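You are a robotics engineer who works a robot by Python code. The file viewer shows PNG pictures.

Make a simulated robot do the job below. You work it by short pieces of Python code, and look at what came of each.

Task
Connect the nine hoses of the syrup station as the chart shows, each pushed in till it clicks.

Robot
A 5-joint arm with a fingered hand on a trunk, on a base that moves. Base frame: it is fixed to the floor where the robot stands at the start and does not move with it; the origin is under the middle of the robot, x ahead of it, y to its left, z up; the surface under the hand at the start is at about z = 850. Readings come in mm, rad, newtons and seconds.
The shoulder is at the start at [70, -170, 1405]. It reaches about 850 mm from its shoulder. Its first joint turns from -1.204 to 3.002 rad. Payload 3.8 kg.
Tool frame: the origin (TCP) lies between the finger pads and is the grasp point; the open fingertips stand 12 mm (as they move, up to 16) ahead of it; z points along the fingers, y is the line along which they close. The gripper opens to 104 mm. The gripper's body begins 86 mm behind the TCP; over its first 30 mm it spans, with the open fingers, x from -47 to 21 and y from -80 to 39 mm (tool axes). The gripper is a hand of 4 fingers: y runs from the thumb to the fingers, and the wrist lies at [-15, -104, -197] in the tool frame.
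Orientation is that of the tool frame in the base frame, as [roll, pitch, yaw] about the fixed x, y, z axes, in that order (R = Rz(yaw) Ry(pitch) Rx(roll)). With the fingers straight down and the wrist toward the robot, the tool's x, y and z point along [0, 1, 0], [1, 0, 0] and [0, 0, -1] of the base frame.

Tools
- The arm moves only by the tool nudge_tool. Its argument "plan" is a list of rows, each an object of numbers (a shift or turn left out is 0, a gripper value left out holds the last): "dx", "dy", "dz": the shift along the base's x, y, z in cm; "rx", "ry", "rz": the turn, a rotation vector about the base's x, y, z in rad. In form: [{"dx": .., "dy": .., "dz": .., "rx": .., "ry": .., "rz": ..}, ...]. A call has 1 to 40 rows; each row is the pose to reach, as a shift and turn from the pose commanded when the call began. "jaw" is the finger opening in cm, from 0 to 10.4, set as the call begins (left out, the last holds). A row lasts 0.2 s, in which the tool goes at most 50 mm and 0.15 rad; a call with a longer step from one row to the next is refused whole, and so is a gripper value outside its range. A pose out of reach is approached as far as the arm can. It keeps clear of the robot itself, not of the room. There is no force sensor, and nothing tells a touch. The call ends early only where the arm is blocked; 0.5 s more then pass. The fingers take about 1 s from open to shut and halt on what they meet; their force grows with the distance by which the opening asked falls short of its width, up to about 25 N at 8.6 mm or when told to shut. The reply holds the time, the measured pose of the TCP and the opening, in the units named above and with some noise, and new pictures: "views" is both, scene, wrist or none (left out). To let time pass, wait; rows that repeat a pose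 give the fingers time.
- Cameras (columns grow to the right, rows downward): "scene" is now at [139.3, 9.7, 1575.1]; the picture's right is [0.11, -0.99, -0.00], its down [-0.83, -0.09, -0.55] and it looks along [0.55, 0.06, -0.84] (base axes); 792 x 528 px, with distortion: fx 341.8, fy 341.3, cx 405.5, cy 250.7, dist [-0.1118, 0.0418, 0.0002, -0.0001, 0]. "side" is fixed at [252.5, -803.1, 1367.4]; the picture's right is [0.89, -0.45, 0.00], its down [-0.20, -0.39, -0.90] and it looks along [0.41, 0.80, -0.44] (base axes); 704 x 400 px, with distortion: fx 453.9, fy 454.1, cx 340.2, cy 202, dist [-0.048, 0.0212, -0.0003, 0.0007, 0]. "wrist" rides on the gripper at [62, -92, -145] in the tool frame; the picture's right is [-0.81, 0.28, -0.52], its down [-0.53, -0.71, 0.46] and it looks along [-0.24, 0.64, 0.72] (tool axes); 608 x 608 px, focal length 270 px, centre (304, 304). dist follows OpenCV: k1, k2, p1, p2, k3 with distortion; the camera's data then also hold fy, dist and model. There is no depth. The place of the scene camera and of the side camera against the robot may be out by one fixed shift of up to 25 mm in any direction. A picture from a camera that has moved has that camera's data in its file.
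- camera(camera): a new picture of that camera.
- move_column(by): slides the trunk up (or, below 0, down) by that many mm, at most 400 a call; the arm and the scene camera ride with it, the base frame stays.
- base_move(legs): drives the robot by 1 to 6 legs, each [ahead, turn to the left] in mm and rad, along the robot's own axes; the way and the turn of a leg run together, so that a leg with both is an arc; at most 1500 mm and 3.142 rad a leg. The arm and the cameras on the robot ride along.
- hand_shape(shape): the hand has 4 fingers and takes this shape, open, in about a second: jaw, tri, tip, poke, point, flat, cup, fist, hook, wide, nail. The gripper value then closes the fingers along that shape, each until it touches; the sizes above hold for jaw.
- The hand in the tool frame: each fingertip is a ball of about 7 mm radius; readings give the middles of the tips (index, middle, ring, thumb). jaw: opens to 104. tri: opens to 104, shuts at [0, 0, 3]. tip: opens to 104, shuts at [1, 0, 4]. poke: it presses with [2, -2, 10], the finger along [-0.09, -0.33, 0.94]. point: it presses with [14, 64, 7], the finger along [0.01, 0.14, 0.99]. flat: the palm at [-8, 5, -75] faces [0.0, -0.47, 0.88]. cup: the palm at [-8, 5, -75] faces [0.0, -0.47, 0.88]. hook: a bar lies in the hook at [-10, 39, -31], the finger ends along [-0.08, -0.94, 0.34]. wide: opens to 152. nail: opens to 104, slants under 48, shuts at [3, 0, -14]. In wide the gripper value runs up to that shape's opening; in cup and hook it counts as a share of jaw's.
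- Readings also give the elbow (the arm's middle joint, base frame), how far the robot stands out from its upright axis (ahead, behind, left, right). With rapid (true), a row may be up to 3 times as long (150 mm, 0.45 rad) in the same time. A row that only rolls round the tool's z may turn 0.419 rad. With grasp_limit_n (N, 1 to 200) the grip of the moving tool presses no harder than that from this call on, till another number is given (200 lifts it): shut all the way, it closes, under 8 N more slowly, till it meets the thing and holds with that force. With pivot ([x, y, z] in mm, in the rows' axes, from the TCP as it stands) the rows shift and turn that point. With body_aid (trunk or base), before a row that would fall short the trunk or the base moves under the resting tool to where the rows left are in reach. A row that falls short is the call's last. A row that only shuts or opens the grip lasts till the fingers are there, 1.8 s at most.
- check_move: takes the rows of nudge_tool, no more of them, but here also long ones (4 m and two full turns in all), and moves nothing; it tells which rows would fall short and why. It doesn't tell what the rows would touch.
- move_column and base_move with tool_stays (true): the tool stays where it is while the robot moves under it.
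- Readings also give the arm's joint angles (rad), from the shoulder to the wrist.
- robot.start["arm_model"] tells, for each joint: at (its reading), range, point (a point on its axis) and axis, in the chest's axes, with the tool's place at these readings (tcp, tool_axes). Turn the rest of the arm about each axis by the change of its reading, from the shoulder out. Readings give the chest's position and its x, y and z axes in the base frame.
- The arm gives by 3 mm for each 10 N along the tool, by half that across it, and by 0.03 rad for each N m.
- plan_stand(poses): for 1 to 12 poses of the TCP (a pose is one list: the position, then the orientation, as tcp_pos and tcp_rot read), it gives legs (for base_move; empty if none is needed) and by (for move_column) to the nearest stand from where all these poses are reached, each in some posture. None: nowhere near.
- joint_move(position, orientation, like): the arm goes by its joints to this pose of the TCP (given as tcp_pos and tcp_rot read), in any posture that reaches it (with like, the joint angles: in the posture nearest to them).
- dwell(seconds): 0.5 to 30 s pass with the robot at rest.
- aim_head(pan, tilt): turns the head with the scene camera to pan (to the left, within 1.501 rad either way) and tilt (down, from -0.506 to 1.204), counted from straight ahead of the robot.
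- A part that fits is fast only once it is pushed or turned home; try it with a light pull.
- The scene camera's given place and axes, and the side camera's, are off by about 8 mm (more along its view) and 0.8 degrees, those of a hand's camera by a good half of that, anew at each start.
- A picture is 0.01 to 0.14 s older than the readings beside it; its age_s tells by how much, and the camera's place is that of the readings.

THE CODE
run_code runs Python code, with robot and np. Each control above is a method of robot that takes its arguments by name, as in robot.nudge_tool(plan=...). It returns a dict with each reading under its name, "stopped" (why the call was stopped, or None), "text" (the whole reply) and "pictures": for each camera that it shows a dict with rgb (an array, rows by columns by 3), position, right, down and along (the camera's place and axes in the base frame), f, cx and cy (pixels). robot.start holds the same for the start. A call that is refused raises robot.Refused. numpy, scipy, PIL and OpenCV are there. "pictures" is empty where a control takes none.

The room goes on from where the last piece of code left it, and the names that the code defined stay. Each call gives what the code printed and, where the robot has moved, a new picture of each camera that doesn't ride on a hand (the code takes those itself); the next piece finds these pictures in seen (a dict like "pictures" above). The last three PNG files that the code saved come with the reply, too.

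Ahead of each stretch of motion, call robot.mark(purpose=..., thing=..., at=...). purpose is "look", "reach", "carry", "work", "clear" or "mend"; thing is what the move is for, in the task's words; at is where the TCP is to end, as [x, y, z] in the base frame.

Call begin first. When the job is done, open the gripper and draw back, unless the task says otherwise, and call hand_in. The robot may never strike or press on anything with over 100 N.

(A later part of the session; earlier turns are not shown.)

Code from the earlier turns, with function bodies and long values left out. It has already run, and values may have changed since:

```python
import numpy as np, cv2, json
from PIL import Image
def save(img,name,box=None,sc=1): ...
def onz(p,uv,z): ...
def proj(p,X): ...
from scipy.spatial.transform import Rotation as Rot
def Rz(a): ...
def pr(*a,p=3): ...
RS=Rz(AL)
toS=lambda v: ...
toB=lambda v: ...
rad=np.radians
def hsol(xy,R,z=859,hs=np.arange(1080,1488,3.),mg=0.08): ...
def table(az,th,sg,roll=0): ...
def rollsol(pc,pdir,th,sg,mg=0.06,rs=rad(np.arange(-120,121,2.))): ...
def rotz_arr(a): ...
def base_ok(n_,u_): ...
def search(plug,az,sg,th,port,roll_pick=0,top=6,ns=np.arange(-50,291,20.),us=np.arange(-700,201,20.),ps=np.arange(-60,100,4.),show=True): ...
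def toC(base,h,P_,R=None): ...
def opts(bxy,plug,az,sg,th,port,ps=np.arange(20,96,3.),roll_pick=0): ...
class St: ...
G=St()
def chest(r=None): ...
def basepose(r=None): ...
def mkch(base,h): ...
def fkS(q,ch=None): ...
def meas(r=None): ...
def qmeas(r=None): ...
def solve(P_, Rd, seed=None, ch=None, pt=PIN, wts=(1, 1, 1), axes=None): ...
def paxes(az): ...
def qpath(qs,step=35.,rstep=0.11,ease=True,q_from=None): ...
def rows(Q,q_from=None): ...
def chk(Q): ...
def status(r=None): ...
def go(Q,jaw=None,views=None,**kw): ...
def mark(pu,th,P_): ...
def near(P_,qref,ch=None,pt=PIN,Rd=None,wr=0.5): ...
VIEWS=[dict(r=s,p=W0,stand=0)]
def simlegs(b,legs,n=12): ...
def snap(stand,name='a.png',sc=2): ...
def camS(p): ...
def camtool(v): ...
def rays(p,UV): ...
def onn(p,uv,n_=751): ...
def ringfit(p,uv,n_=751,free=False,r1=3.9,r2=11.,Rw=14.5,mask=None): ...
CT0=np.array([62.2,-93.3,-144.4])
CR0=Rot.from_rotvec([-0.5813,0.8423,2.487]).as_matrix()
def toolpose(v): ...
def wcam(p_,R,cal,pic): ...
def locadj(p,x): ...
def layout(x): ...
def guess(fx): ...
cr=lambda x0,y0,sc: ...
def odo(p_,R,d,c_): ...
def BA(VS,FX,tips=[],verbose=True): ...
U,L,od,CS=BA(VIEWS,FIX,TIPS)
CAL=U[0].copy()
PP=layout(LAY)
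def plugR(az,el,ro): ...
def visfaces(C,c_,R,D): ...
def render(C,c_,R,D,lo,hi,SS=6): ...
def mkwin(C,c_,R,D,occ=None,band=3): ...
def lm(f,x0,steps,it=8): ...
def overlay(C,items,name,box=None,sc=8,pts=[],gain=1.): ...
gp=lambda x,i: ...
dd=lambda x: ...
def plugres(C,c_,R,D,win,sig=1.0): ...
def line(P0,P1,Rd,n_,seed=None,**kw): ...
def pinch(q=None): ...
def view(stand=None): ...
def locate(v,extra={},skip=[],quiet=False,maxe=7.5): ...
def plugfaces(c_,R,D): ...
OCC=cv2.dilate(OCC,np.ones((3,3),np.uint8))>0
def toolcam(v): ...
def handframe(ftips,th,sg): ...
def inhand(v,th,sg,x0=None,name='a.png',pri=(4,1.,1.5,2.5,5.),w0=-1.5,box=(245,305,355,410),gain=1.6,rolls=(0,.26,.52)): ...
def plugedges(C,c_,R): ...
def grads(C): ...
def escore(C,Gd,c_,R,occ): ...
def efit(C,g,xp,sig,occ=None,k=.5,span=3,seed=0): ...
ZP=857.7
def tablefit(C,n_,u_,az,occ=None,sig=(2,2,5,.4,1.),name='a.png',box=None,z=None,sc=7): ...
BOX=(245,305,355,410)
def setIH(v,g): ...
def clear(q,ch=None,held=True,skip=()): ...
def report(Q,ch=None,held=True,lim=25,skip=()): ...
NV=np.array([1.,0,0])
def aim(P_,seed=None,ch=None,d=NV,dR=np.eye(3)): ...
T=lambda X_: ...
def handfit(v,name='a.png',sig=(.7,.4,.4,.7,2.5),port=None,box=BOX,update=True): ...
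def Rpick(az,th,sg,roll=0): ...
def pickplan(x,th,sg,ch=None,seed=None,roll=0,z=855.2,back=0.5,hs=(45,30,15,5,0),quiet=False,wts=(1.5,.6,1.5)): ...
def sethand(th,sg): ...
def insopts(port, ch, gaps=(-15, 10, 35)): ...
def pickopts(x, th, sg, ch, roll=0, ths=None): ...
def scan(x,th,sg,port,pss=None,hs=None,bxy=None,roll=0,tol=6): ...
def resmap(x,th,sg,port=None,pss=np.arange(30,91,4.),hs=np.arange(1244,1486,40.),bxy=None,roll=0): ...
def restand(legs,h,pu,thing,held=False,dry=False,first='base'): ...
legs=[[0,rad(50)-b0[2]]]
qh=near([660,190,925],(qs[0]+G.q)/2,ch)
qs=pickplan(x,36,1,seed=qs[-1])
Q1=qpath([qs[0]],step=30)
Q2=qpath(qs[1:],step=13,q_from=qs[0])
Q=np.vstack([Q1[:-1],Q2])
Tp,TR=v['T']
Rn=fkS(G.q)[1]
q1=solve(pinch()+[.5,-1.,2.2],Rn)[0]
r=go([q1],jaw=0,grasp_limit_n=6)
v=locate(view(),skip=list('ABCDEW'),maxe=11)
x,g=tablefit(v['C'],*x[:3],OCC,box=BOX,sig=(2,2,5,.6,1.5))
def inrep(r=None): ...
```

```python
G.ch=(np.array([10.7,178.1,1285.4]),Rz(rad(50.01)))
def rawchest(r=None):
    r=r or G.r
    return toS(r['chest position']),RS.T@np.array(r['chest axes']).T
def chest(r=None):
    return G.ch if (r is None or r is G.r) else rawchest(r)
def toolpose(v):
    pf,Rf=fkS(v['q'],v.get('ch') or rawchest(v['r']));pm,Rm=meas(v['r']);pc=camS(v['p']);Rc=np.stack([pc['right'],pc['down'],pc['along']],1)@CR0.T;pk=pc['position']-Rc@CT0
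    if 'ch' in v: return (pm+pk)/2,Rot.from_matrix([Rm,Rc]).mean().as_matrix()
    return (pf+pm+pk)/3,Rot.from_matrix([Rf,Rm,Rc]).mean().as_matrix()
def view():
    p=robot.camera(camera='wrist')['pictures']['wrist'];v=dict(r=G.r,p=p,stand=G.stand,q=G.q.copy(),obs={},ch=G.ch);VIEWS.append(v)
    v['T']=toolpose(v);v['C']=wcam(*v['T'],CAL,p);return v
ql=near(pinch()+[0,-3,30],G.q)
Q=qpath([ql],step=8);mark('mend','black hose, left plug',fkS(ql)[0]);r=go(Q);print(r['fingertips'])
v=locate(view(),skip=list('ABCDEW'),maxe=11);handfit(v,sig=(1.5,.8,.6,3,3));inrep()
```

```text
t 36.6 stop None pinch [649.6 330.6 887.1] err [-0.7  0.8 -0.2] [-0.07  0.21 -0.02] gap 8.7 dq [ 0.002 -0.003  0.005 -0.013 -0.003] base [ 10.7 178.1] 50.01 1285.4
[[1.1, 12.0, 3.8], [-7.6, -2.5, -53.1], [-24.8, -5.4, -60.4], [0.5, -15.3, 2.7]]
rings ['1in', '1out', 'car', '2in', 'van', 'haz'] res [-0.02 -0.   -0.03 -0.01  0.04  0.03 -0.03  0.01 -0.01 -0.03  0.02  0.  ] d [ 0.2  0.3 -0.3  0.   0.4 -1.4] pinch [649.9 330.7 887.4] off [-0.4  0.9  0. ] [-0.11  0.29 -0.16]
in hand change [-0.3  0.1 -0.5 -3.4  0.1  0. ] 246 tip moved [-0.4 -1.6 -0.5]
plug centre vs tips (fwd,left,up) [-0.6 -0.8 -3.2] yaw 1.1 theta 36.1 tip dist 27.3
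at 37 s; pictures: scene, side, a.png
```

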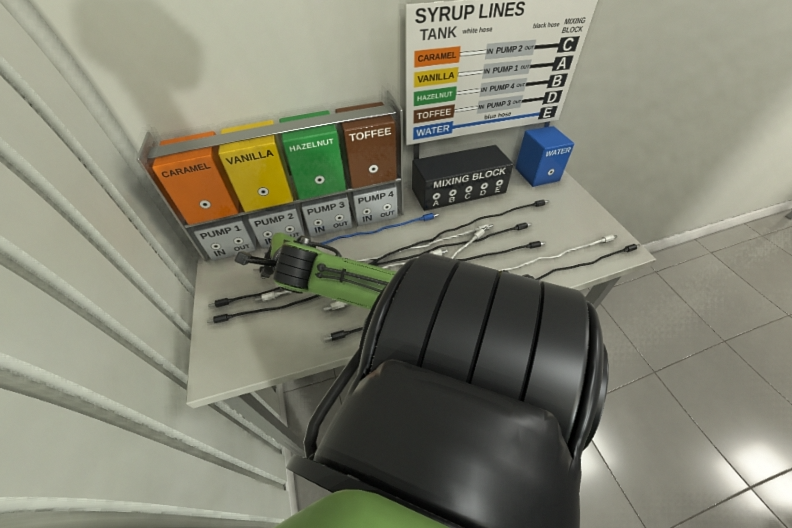

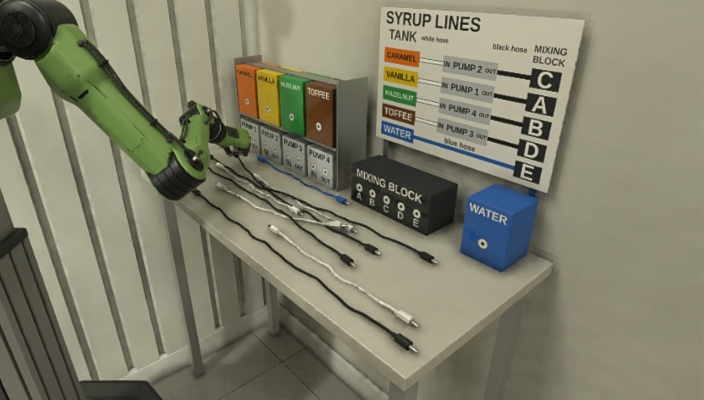

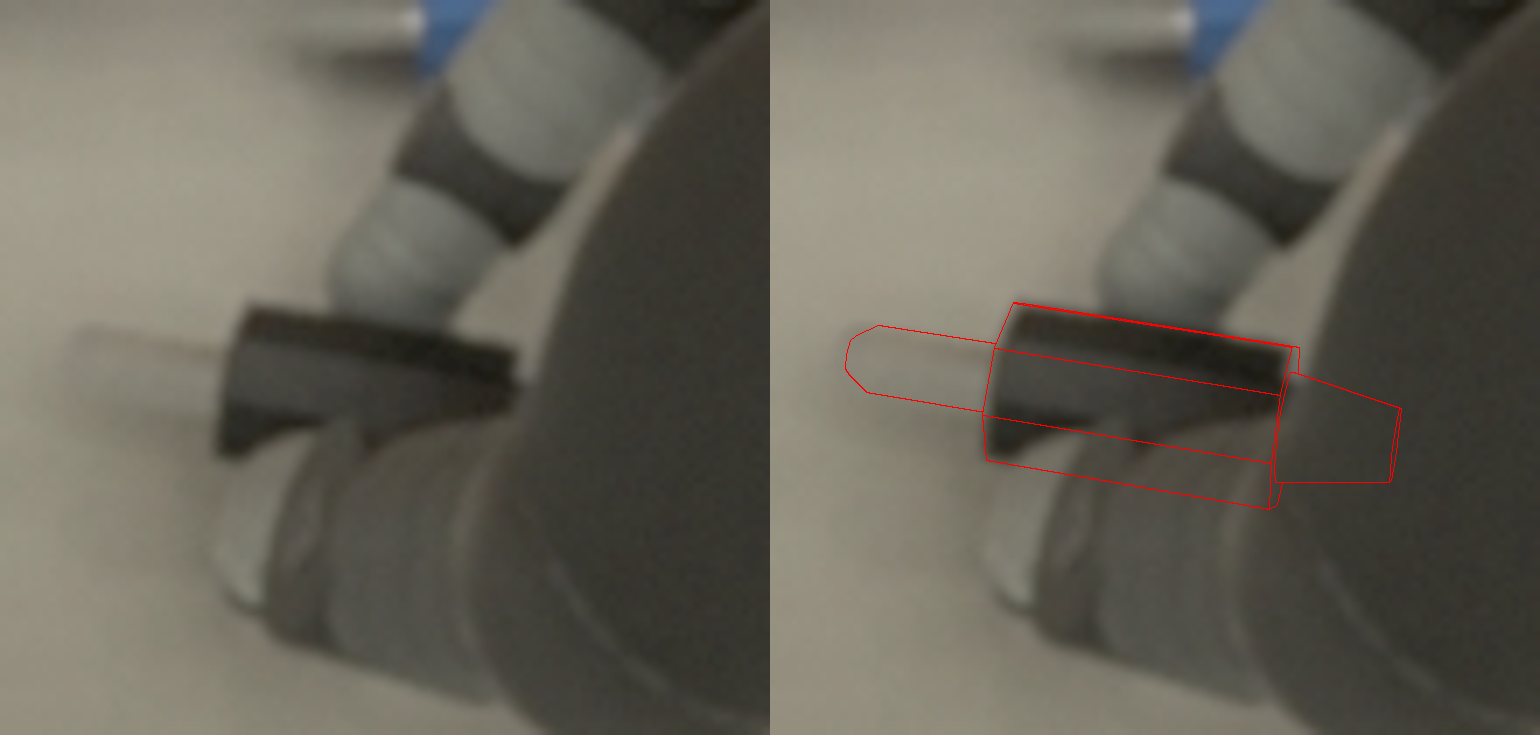

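```python
def plan_carry(port,via=None,gap=10,pick=0,step=26,vgap=45,off=np.zeros(3),lift=None):
    o=insopts(port,chest());print([(a_[0],a_[1].round(1).tolist()) for a_ in o]);qi=o[pick][1]
    qpre=aim(PP[port]-[gap,0,0]-off,qi)[0];qs=[] if lift is None else list(lift)
    q0_=qs[-1] if qs else G.q
    if via is not None:
        for i,P_ in enumerate(via): t=(i+1)/(len(via)+1)*.85;qs.append(near(P_,q0_*(1-t)+qpre*t))
    qs.append(near(PP[port]-[vgap,0,-3],q0_*.1+qpre*.9,pt=G.tip));qs.append(qpre)
    Q=qpath(qs,step=step,rstep=.12);print(len(Q),chk(Q));report(Q[2:]);report([aim(PP[port]+[15.3,0,0],qpre)[0]]);return Q
Q=plan_carry('2out',via=[[665,300,898]],vgap=25)
for q in Q[::2]:
    p_,R=fkS(q);pr((p_+R@G.tip).round(),R@G.ax,p=2)
```

```text
[([26, 26, 26], [0.4, 0.6, 1.5, -1.7, 2.7])]
14 every row is in reach
clear rack/ntip:9@11 | margin 0.22
clear rack/ntip:-16@0 rack/itip:4@0 rack/plug:5@0 rack/ttip:6@0 rack/idip:15@0 rack/tip2:17@0 rack/imid:22@0 | margin 0.28
[659. 353. 884.] [0.3  0.95 0.01]
[667. 339. 885.] [0.46 0.89 0.03]
[678. 326. 891.] [0.63 0.77 0.05]
[689. 312. 900.] [0.78 0.62 0.07]
[701. 290. 899.] [0.9  0.43 0.04]
[715. 271. 896.] [0.98 0.22 0.02]
[734. 267. 896.] [1.   0.04 0.01]
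at 37 s; pictures: scene, side
```

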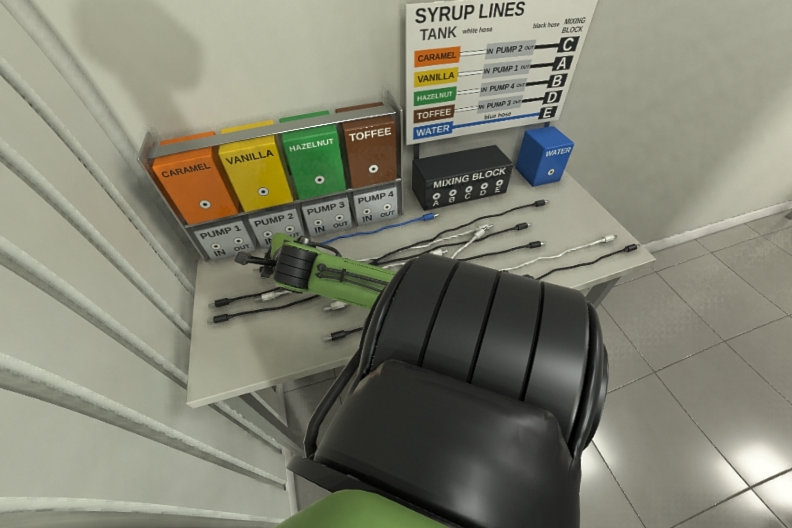

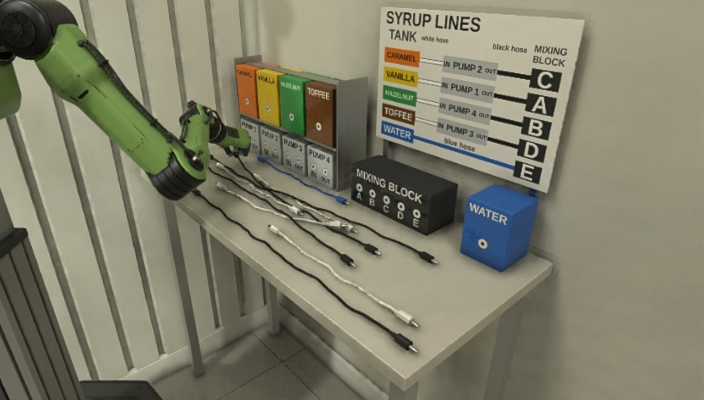

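```python
mark('carry','black hose to PUMP 2 OUT',fkS(Q[-1])[0]);r=go(Q);print(r['fingertips'])
FAR=list('ABCDEW')
v=locate(view(),skip=FAR,maxe=11);handfit(v,sig=(1.,.6,.6,2.5,3),port='2out',box=(215,305,345,410));inrep();save(v['p']['rgb'],'b.png',None,1.6)
```

```text
t 39.9 stop None pinch [709.7 266.  896.9] err [-1.7  0.5 -0.2] [0.11 0.15 0.11] gap 8.4 dq [ 0.001 -0.002  0.002 -0.002  0.   ] base [ 10.7 178.1] 50.01 1285.4
[[1.1, 12.0, 3.8], [-7.6, -2.5, -53.1], [-24.8, -5.4, -60.4], [-0.5, -14.4, 3.2]]
rings ['2in', '2out', '3in', '3out', '4in', '4out'] res [ 0.03 -0.04  0.03  0.08 -0.06 -0.03 -0.14 -0.02 -0.03  0.01  0.19  0.  ] d [ 1.1  0.5 -0.  -1.  -0.  -1.8] pinch [711.2 266.2 896.4] off [-0.2  0.8 -0.7] [ 0.07  0.15 -0.01]
in hand change [-0.1  0.4 -0.4  9.9 -3.6  0.8] 148 tip moved [-0.7  5.1 -2.1]
tip-port [-10.9   6.3  -0.6] axis deg [10.5  0.7]
plug centre vs tips (fwd,left,up) [-0.3 -0.  -3.1] yaw 9.8 theta 39.9 tip dist 26.5
at 41 s; pictures: scene, side, a.png, b.png
```

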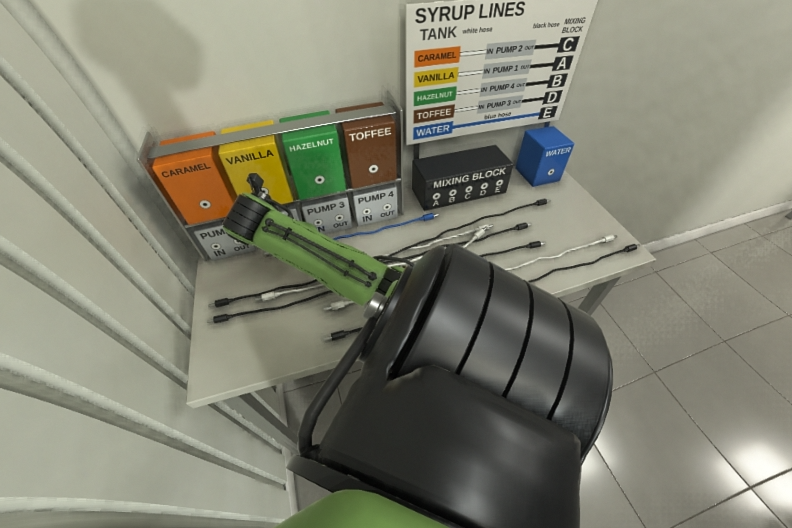

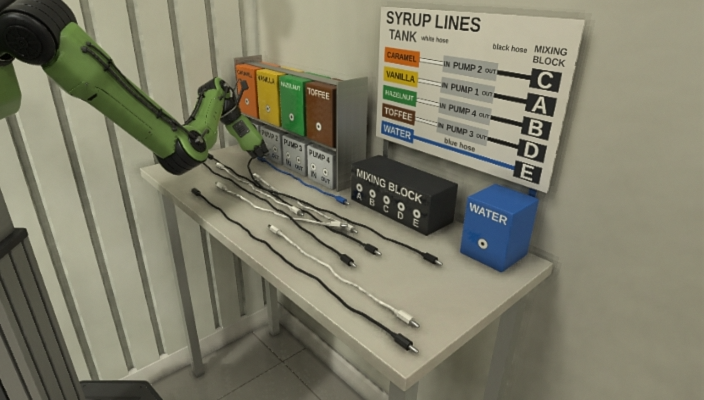

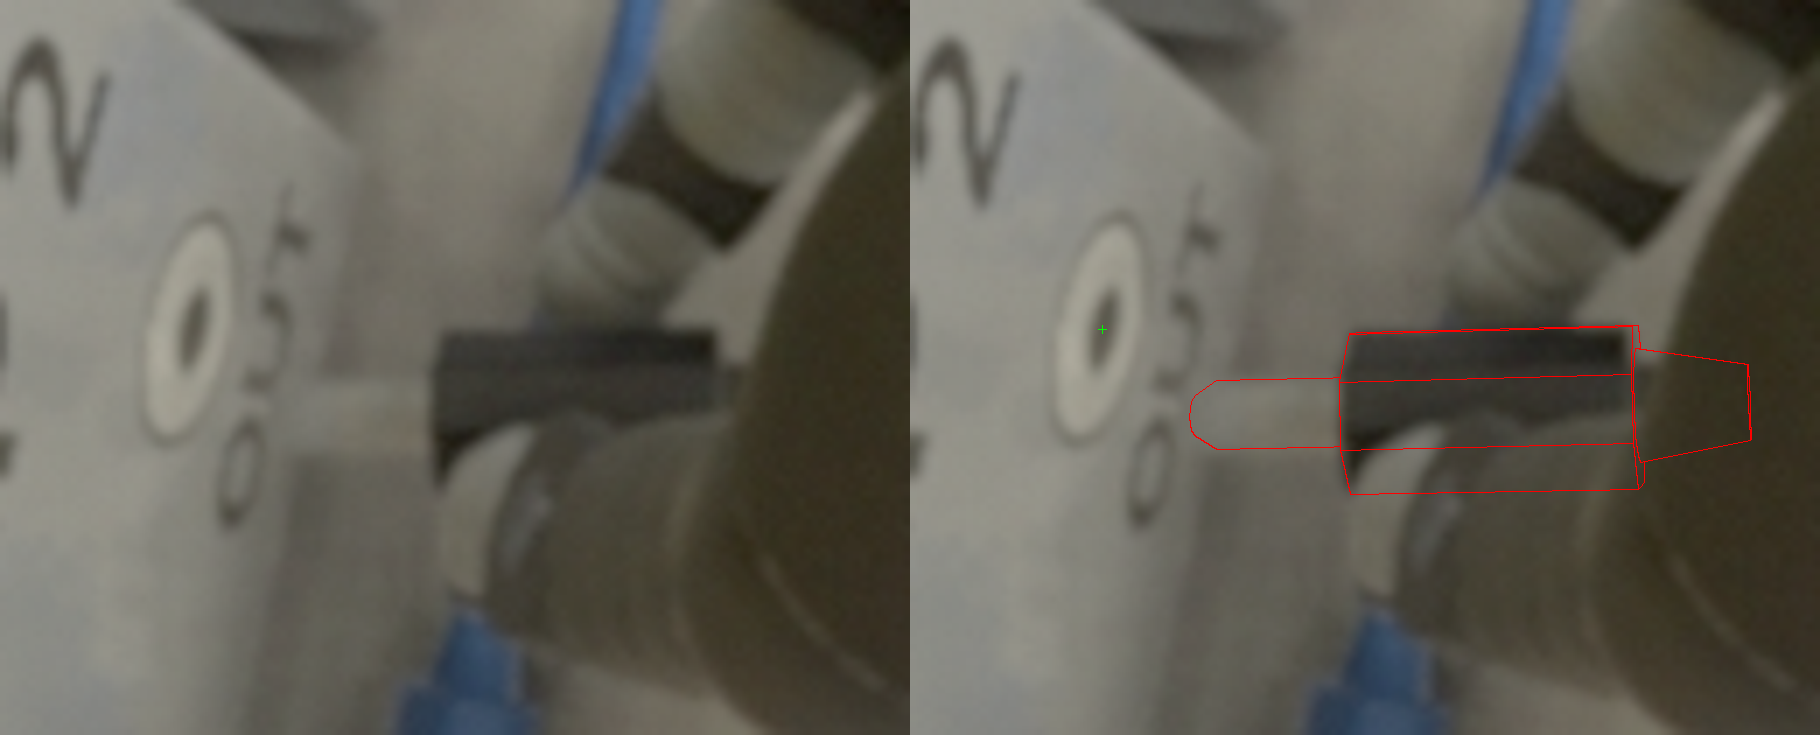

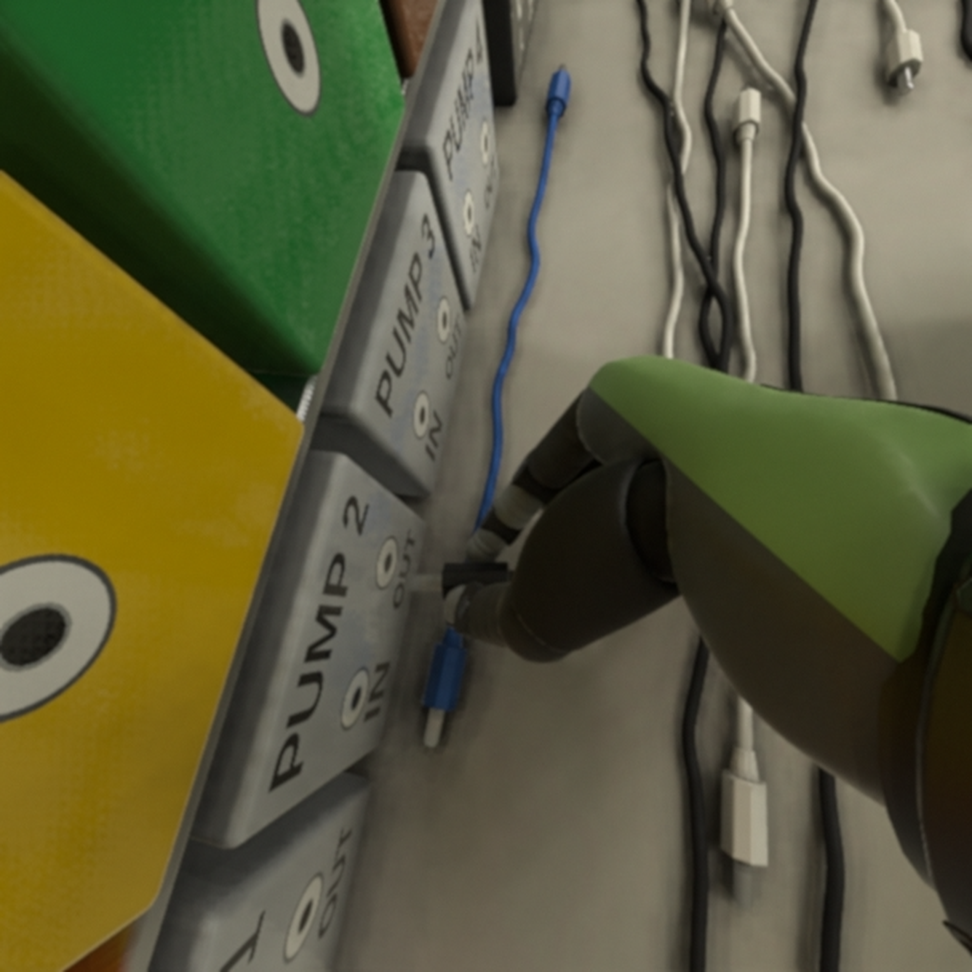

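```python
FC=U[2].copy()
def fixcam(p,kind):
    C=locadj(camS(p),FC[0:6] if kind=='S' else FC[6:12]);C['position']=C['position']+FC[12:15];return C
def both(v=None,name='b.png',half=22,sc=12,pics=None,items=None,ctr=None):
    Tp,TR=(v or VIEWS[-1])['T'];items=items or [(Tp+TR@G.c,TR@G.Rp)];out=[]
    for kind,nm in(('D','side'),('S','scene')):
        C=fixcam((pics or {}).get(nm) or robot.camera(camera=nm)['pictures'][nm],kind);u_,v_=proj(C,items[0][0] if ctr is None else ctr)[0].round().astype(int)
        out.append(overlay(C,items,None,box=(u_-half,v_-half,u_+half,v_+half),sc=sc,gain=1.5,pts=list(PP.values())))
    Image.fromarray(np.vstack(out)).save(name)
both(pics=seen,half=20,sc=15)
```

```text
at 41 s; pictures: b.png
```

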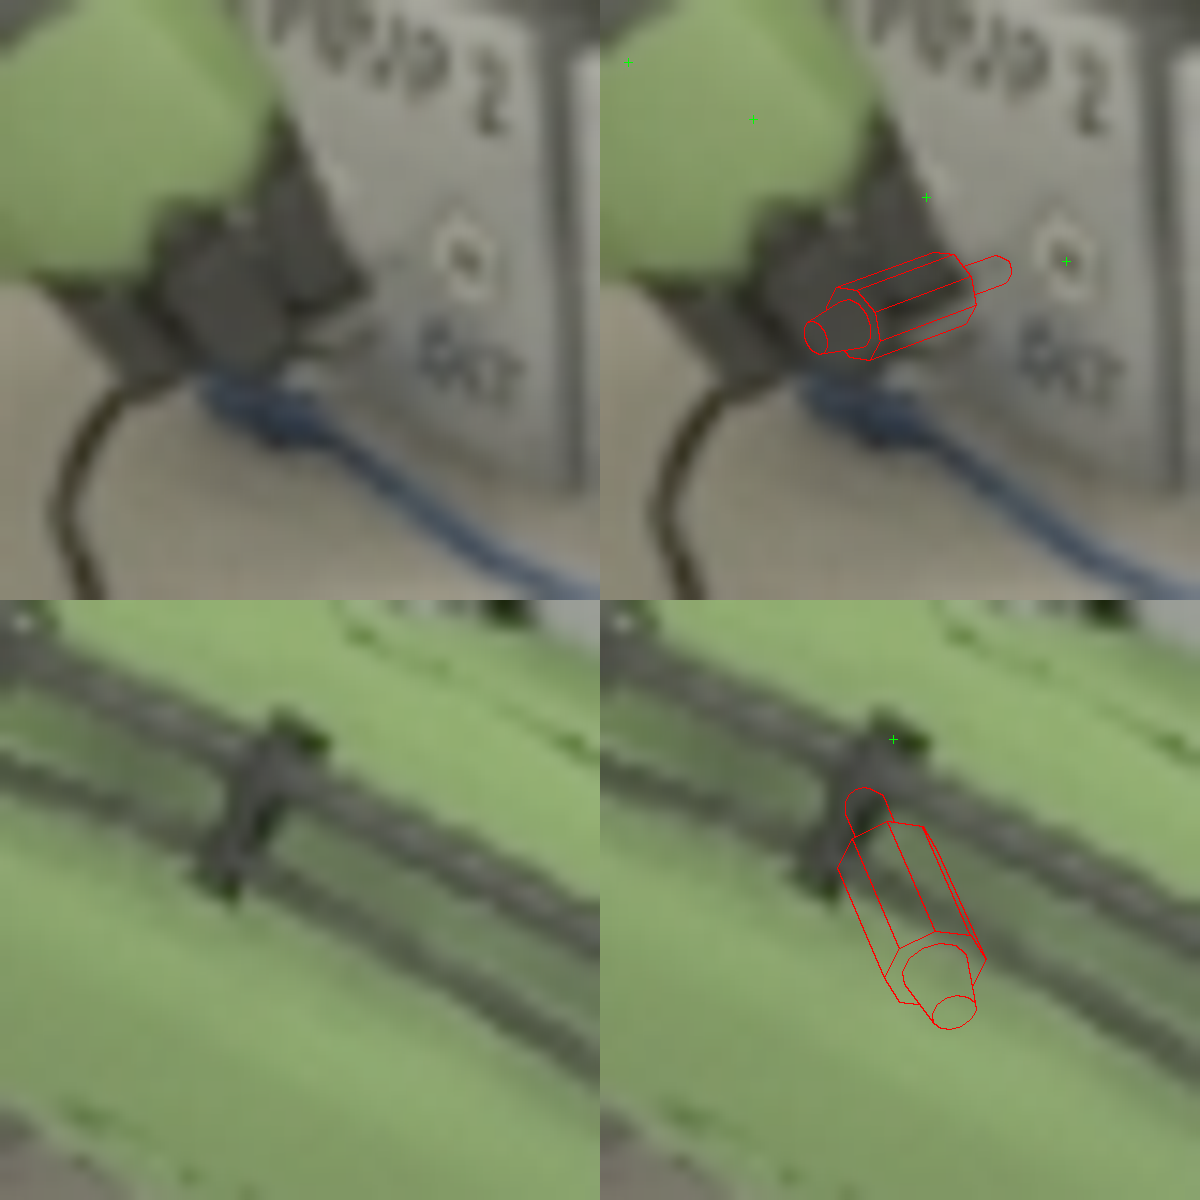

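```python
def tipoff(v):
    pf,Rf=fkS(v['q'],v['ch']);return v['T'][0]+v['T'][1]@G.tip-pf-Rf@G.tip
def toport(port,gap,v,seed=None,d=NV,extra=np.zeros(3)):
    q,ro,e=aim(PP[port]-[gap,0,0]-tipoff(v)+extra,seed,dR=v['dR'],d=d)
    if e>.2: print('AIM ERR',e)
    return q
q1=toport('2out',3,v);pr(q1);Q=qpath([near(PP['2out']-[9,0,0]-tipoff(v),(G.q+q1)/2,pt=G.tip),q1],step=6,rstep=.06);print(len(Q),chk(Q));report(Q)
mark('carry','black hose to PUMP 2 OUT',fkS(Q[-1])[0]);r=go(Q);print(r['fingertips'])
PB=(225,305,345,410)
v=locate(view(),skip=FAR,maxe=11);handfit(v,sig=(.7,.4,.4,2,2),port='2out',box=PB);inrep()
```

```text
[ 0.383  0.536  1.488 -1.832  2.828]
6 every row is in reach
clear rack/ntip:2@5 rack/ttip:23@5 rack/plug:23@5 rack/itip:25@5 | margin 0.17
t 44.7 stop None pinch [717.2 264.9 898.3] err [-1.3  0.8  0.4] [-0.02  0.2   0.21] gap 0.0 dq [-0.003 -0.002  0.008 -0.006 -0.004] base [ 10.7 178.1] 50.01 1285.4
[[2.3, 4.0, 4.5], [-8.1, -2.1, -58.2], [-24.5, -4.0, -65.7], [-0.3, -6.1, 2.6]]
rej 2in 4.5 [319.2 890.7   1. ]
rej 3in 4.0 [196.4 890.4   0.9]
rej 3out 4.9 [142.9 890.1   0.9]
rej 4in 6.5 [ 73.6 890.6   0.8]
rej 4out 7.1 [ 19.9 890.5   0.6]
rings ['2out'] res [-0.01  0.01] d [ 1.1  0.7  0.3  0.  -0.1  0.1] pinch [717.2 264.4 897.7] off [-1.3  0.3 -0.2] [-0.04  0.21  0.2 ]
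in hand change [-0.1 -0.5  0.4  0.2  1.1  0.7] 56 tip moved [-0.1 -0.4  1. ]
tip-port [-4.2 -1.1  1.1] axis deg [-0.2  1. ]
plug centre vs tips (fwd,left,up) [-1.  -0.1 -3.1] yaw -4.2 theta 38.8 tip dist 10.6
at 45 s; pictures: scene, side, a.png
```

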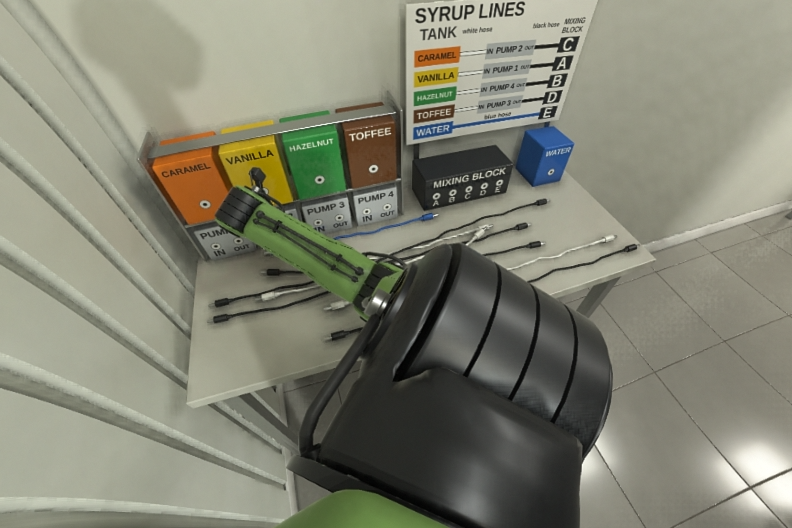

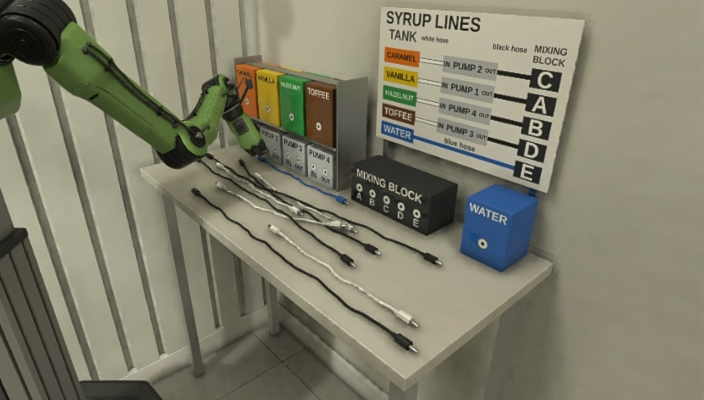

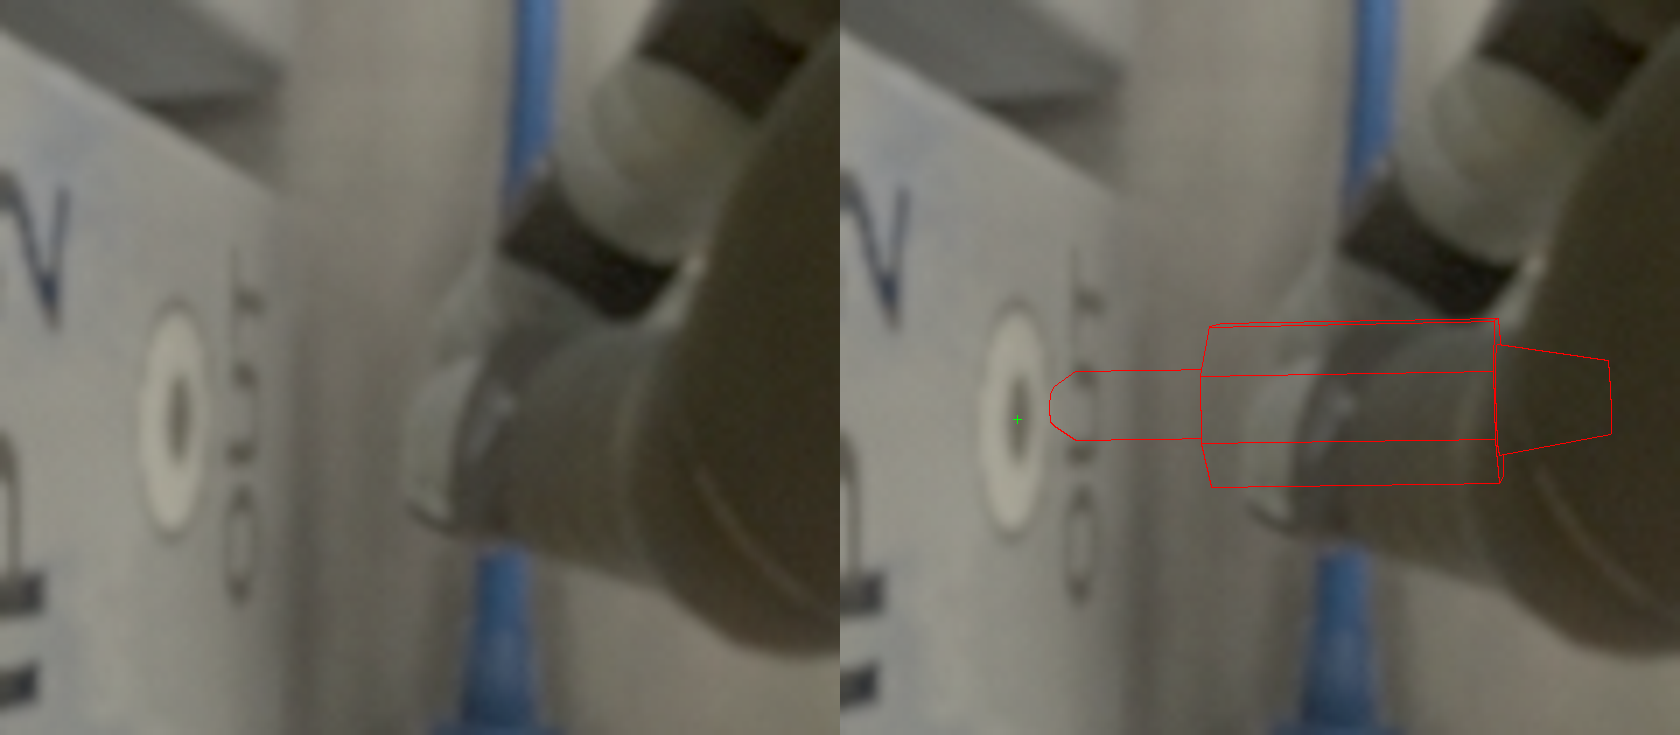

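```python
C=v['C'];save(v['p']['rgb'],'b.png',None,1.6)
Cs=fixcam(seen['scene'],'S');save(seen['scene']['rgb'],'c.png',(230,240,330,320),8)
c0=onz(Cs,(273,272),ZP);print(c0,proj(C,c0))
x,g=tablefit(C,c0[0],c0[1],77,None,sig=(4,4,5,.4,1))
```

```text
[660.7 321.6 857.7] [[385.8 444. ]]
table fit [661.1 322.   72.4 857.8   0.9   0.4] 269.3
at 45 s; pictures: b.png, c.png, a.png
```

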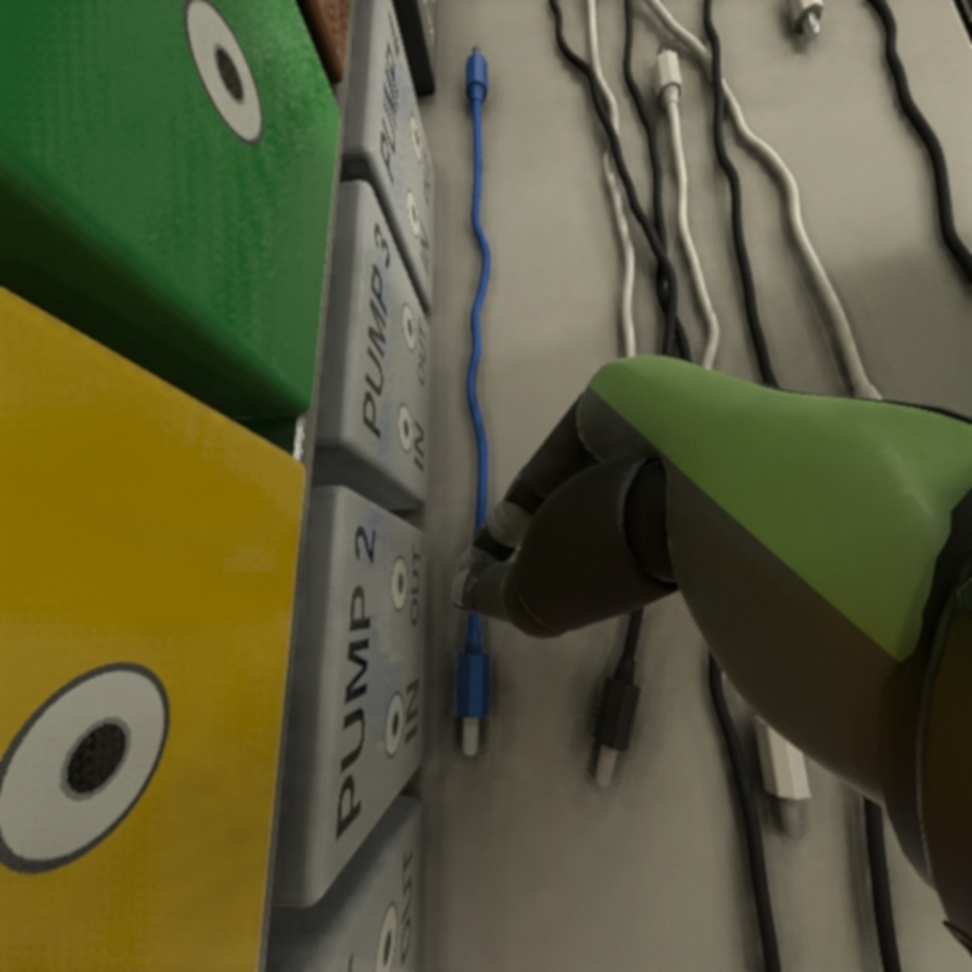

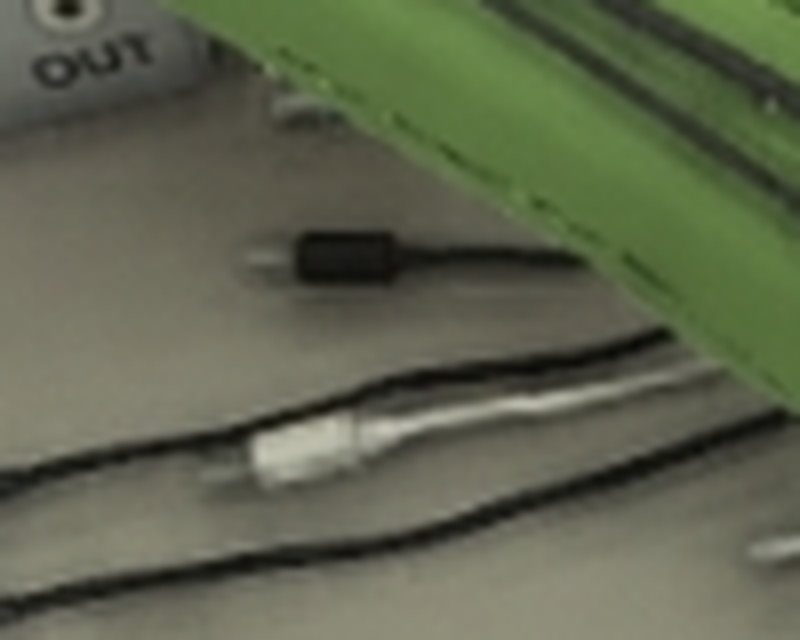

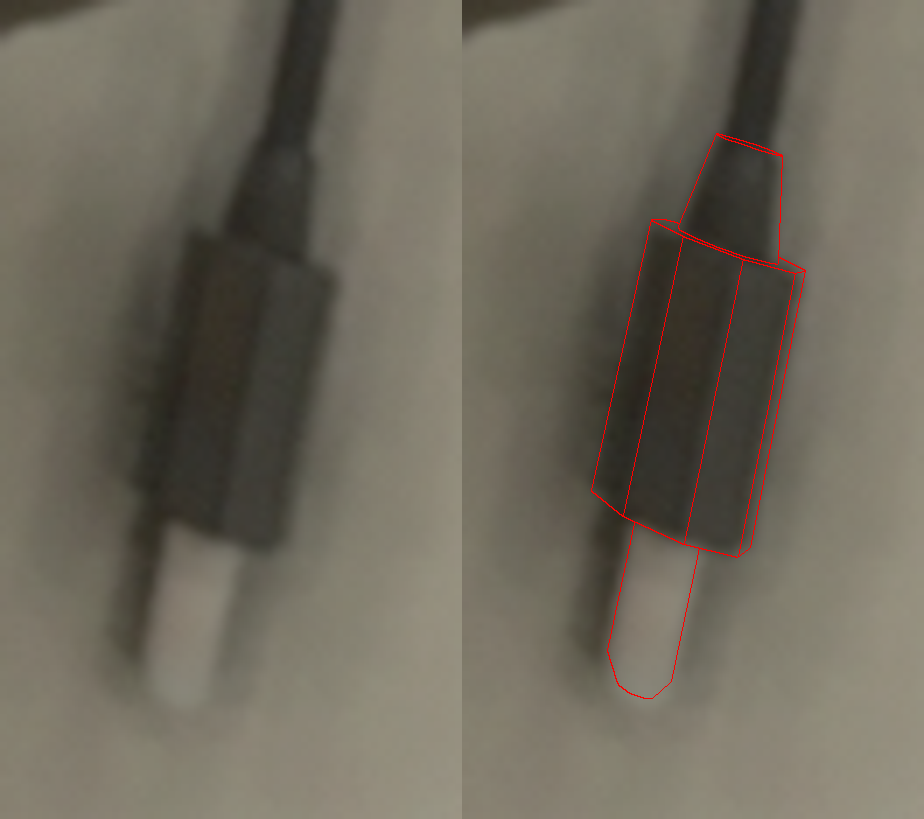

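```python
qs=pickplan(x,33,1,seed=qs[-1],hs=(60,45,30,15,5,0))
Q=qpath([near([690,285,915],(G.q+qs[0])/2),qs[0]],step=30);print(len(Q),chk(Q));report(Q,held=False)
mark('mend','black hose, left plug',fkS(Q[-1])[0]);r=go(Q,jaw=4.0,grasp_limit_n=200);print(r['fingertips'])
G.r=robot.hand_shape(shape='nail');print(G.r['fingertips'],G.r['finger_gap'])
r=go([G.q],jaw=2.6);print(r['fingertips'])
v=locate(view(),skip=FAR,maxe=11);save(v['p']['rgb'],'a.png',(240,230,440,450),5)
Tp,TR=v['T'];both(half=30,sc=10,ctr=Tp,items=[g])
```

```text
pick q [-0.02  0.58  1.75 -1.1   1.67] err roll,pitch,yaw [0.8 0.1 0.5] 0.05
16 every row is in reach
clear rack/ttip:24@0 | margin 0.18
t 48.4 stop None pinch [659.3 321.2 914.8] err [-1.5 -0.4 -0.3] [-0.23  0.22  0.04] gap 40.6 dq [-0.001 -0.003  0.005 -0.008 -0.002] base [ 10.7 178.1] 50.01 1285.4
[[-0.6, 28.4, 4.5], [-8.8, -4.4, -47.5], [-25.3, -7.3, -56.0], [0.1, -27.6, 2.2]]
[[0.2, 57.5, 3.0], [-8.8, -4.4, -47.5], [-25.3, -7.3, -56.0], [-0.8, -58.8, 2.7]] 98.5
t 51.2 stop None pinch [659.6 321.  914.6] err [-1.3 -0.6 -0.5] [-0.23  0.22  0.04] gap 26.1 dq [-0.001 -0.001  0.005 -0.007 -0.002] base [ 10.7 178.1] 50.01 1285.4
[[2.9, 17.5, -15.0], [-9.0, -4.3, -47.7], [-25.3, -7.3, -56.0], [2.3, -21.1, -16.6]]
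rings ['1in', '1out', 'car', '2in', 'van', 'haz'] res [-0.02 -0.02 -0.06 -0.03  0.03  0.03  0.    0.02 -0.   -0.02  0.01  0.  ] d [ 1.2  0.9 -0.   1.1  0.  -0.6] pinch [660.5 321.7 914.7] off [-0.4  0.1 -0.5] [-0.15  0.21 -0.01]
at 51 s; pictures: scene, side, a.png, b.png
```

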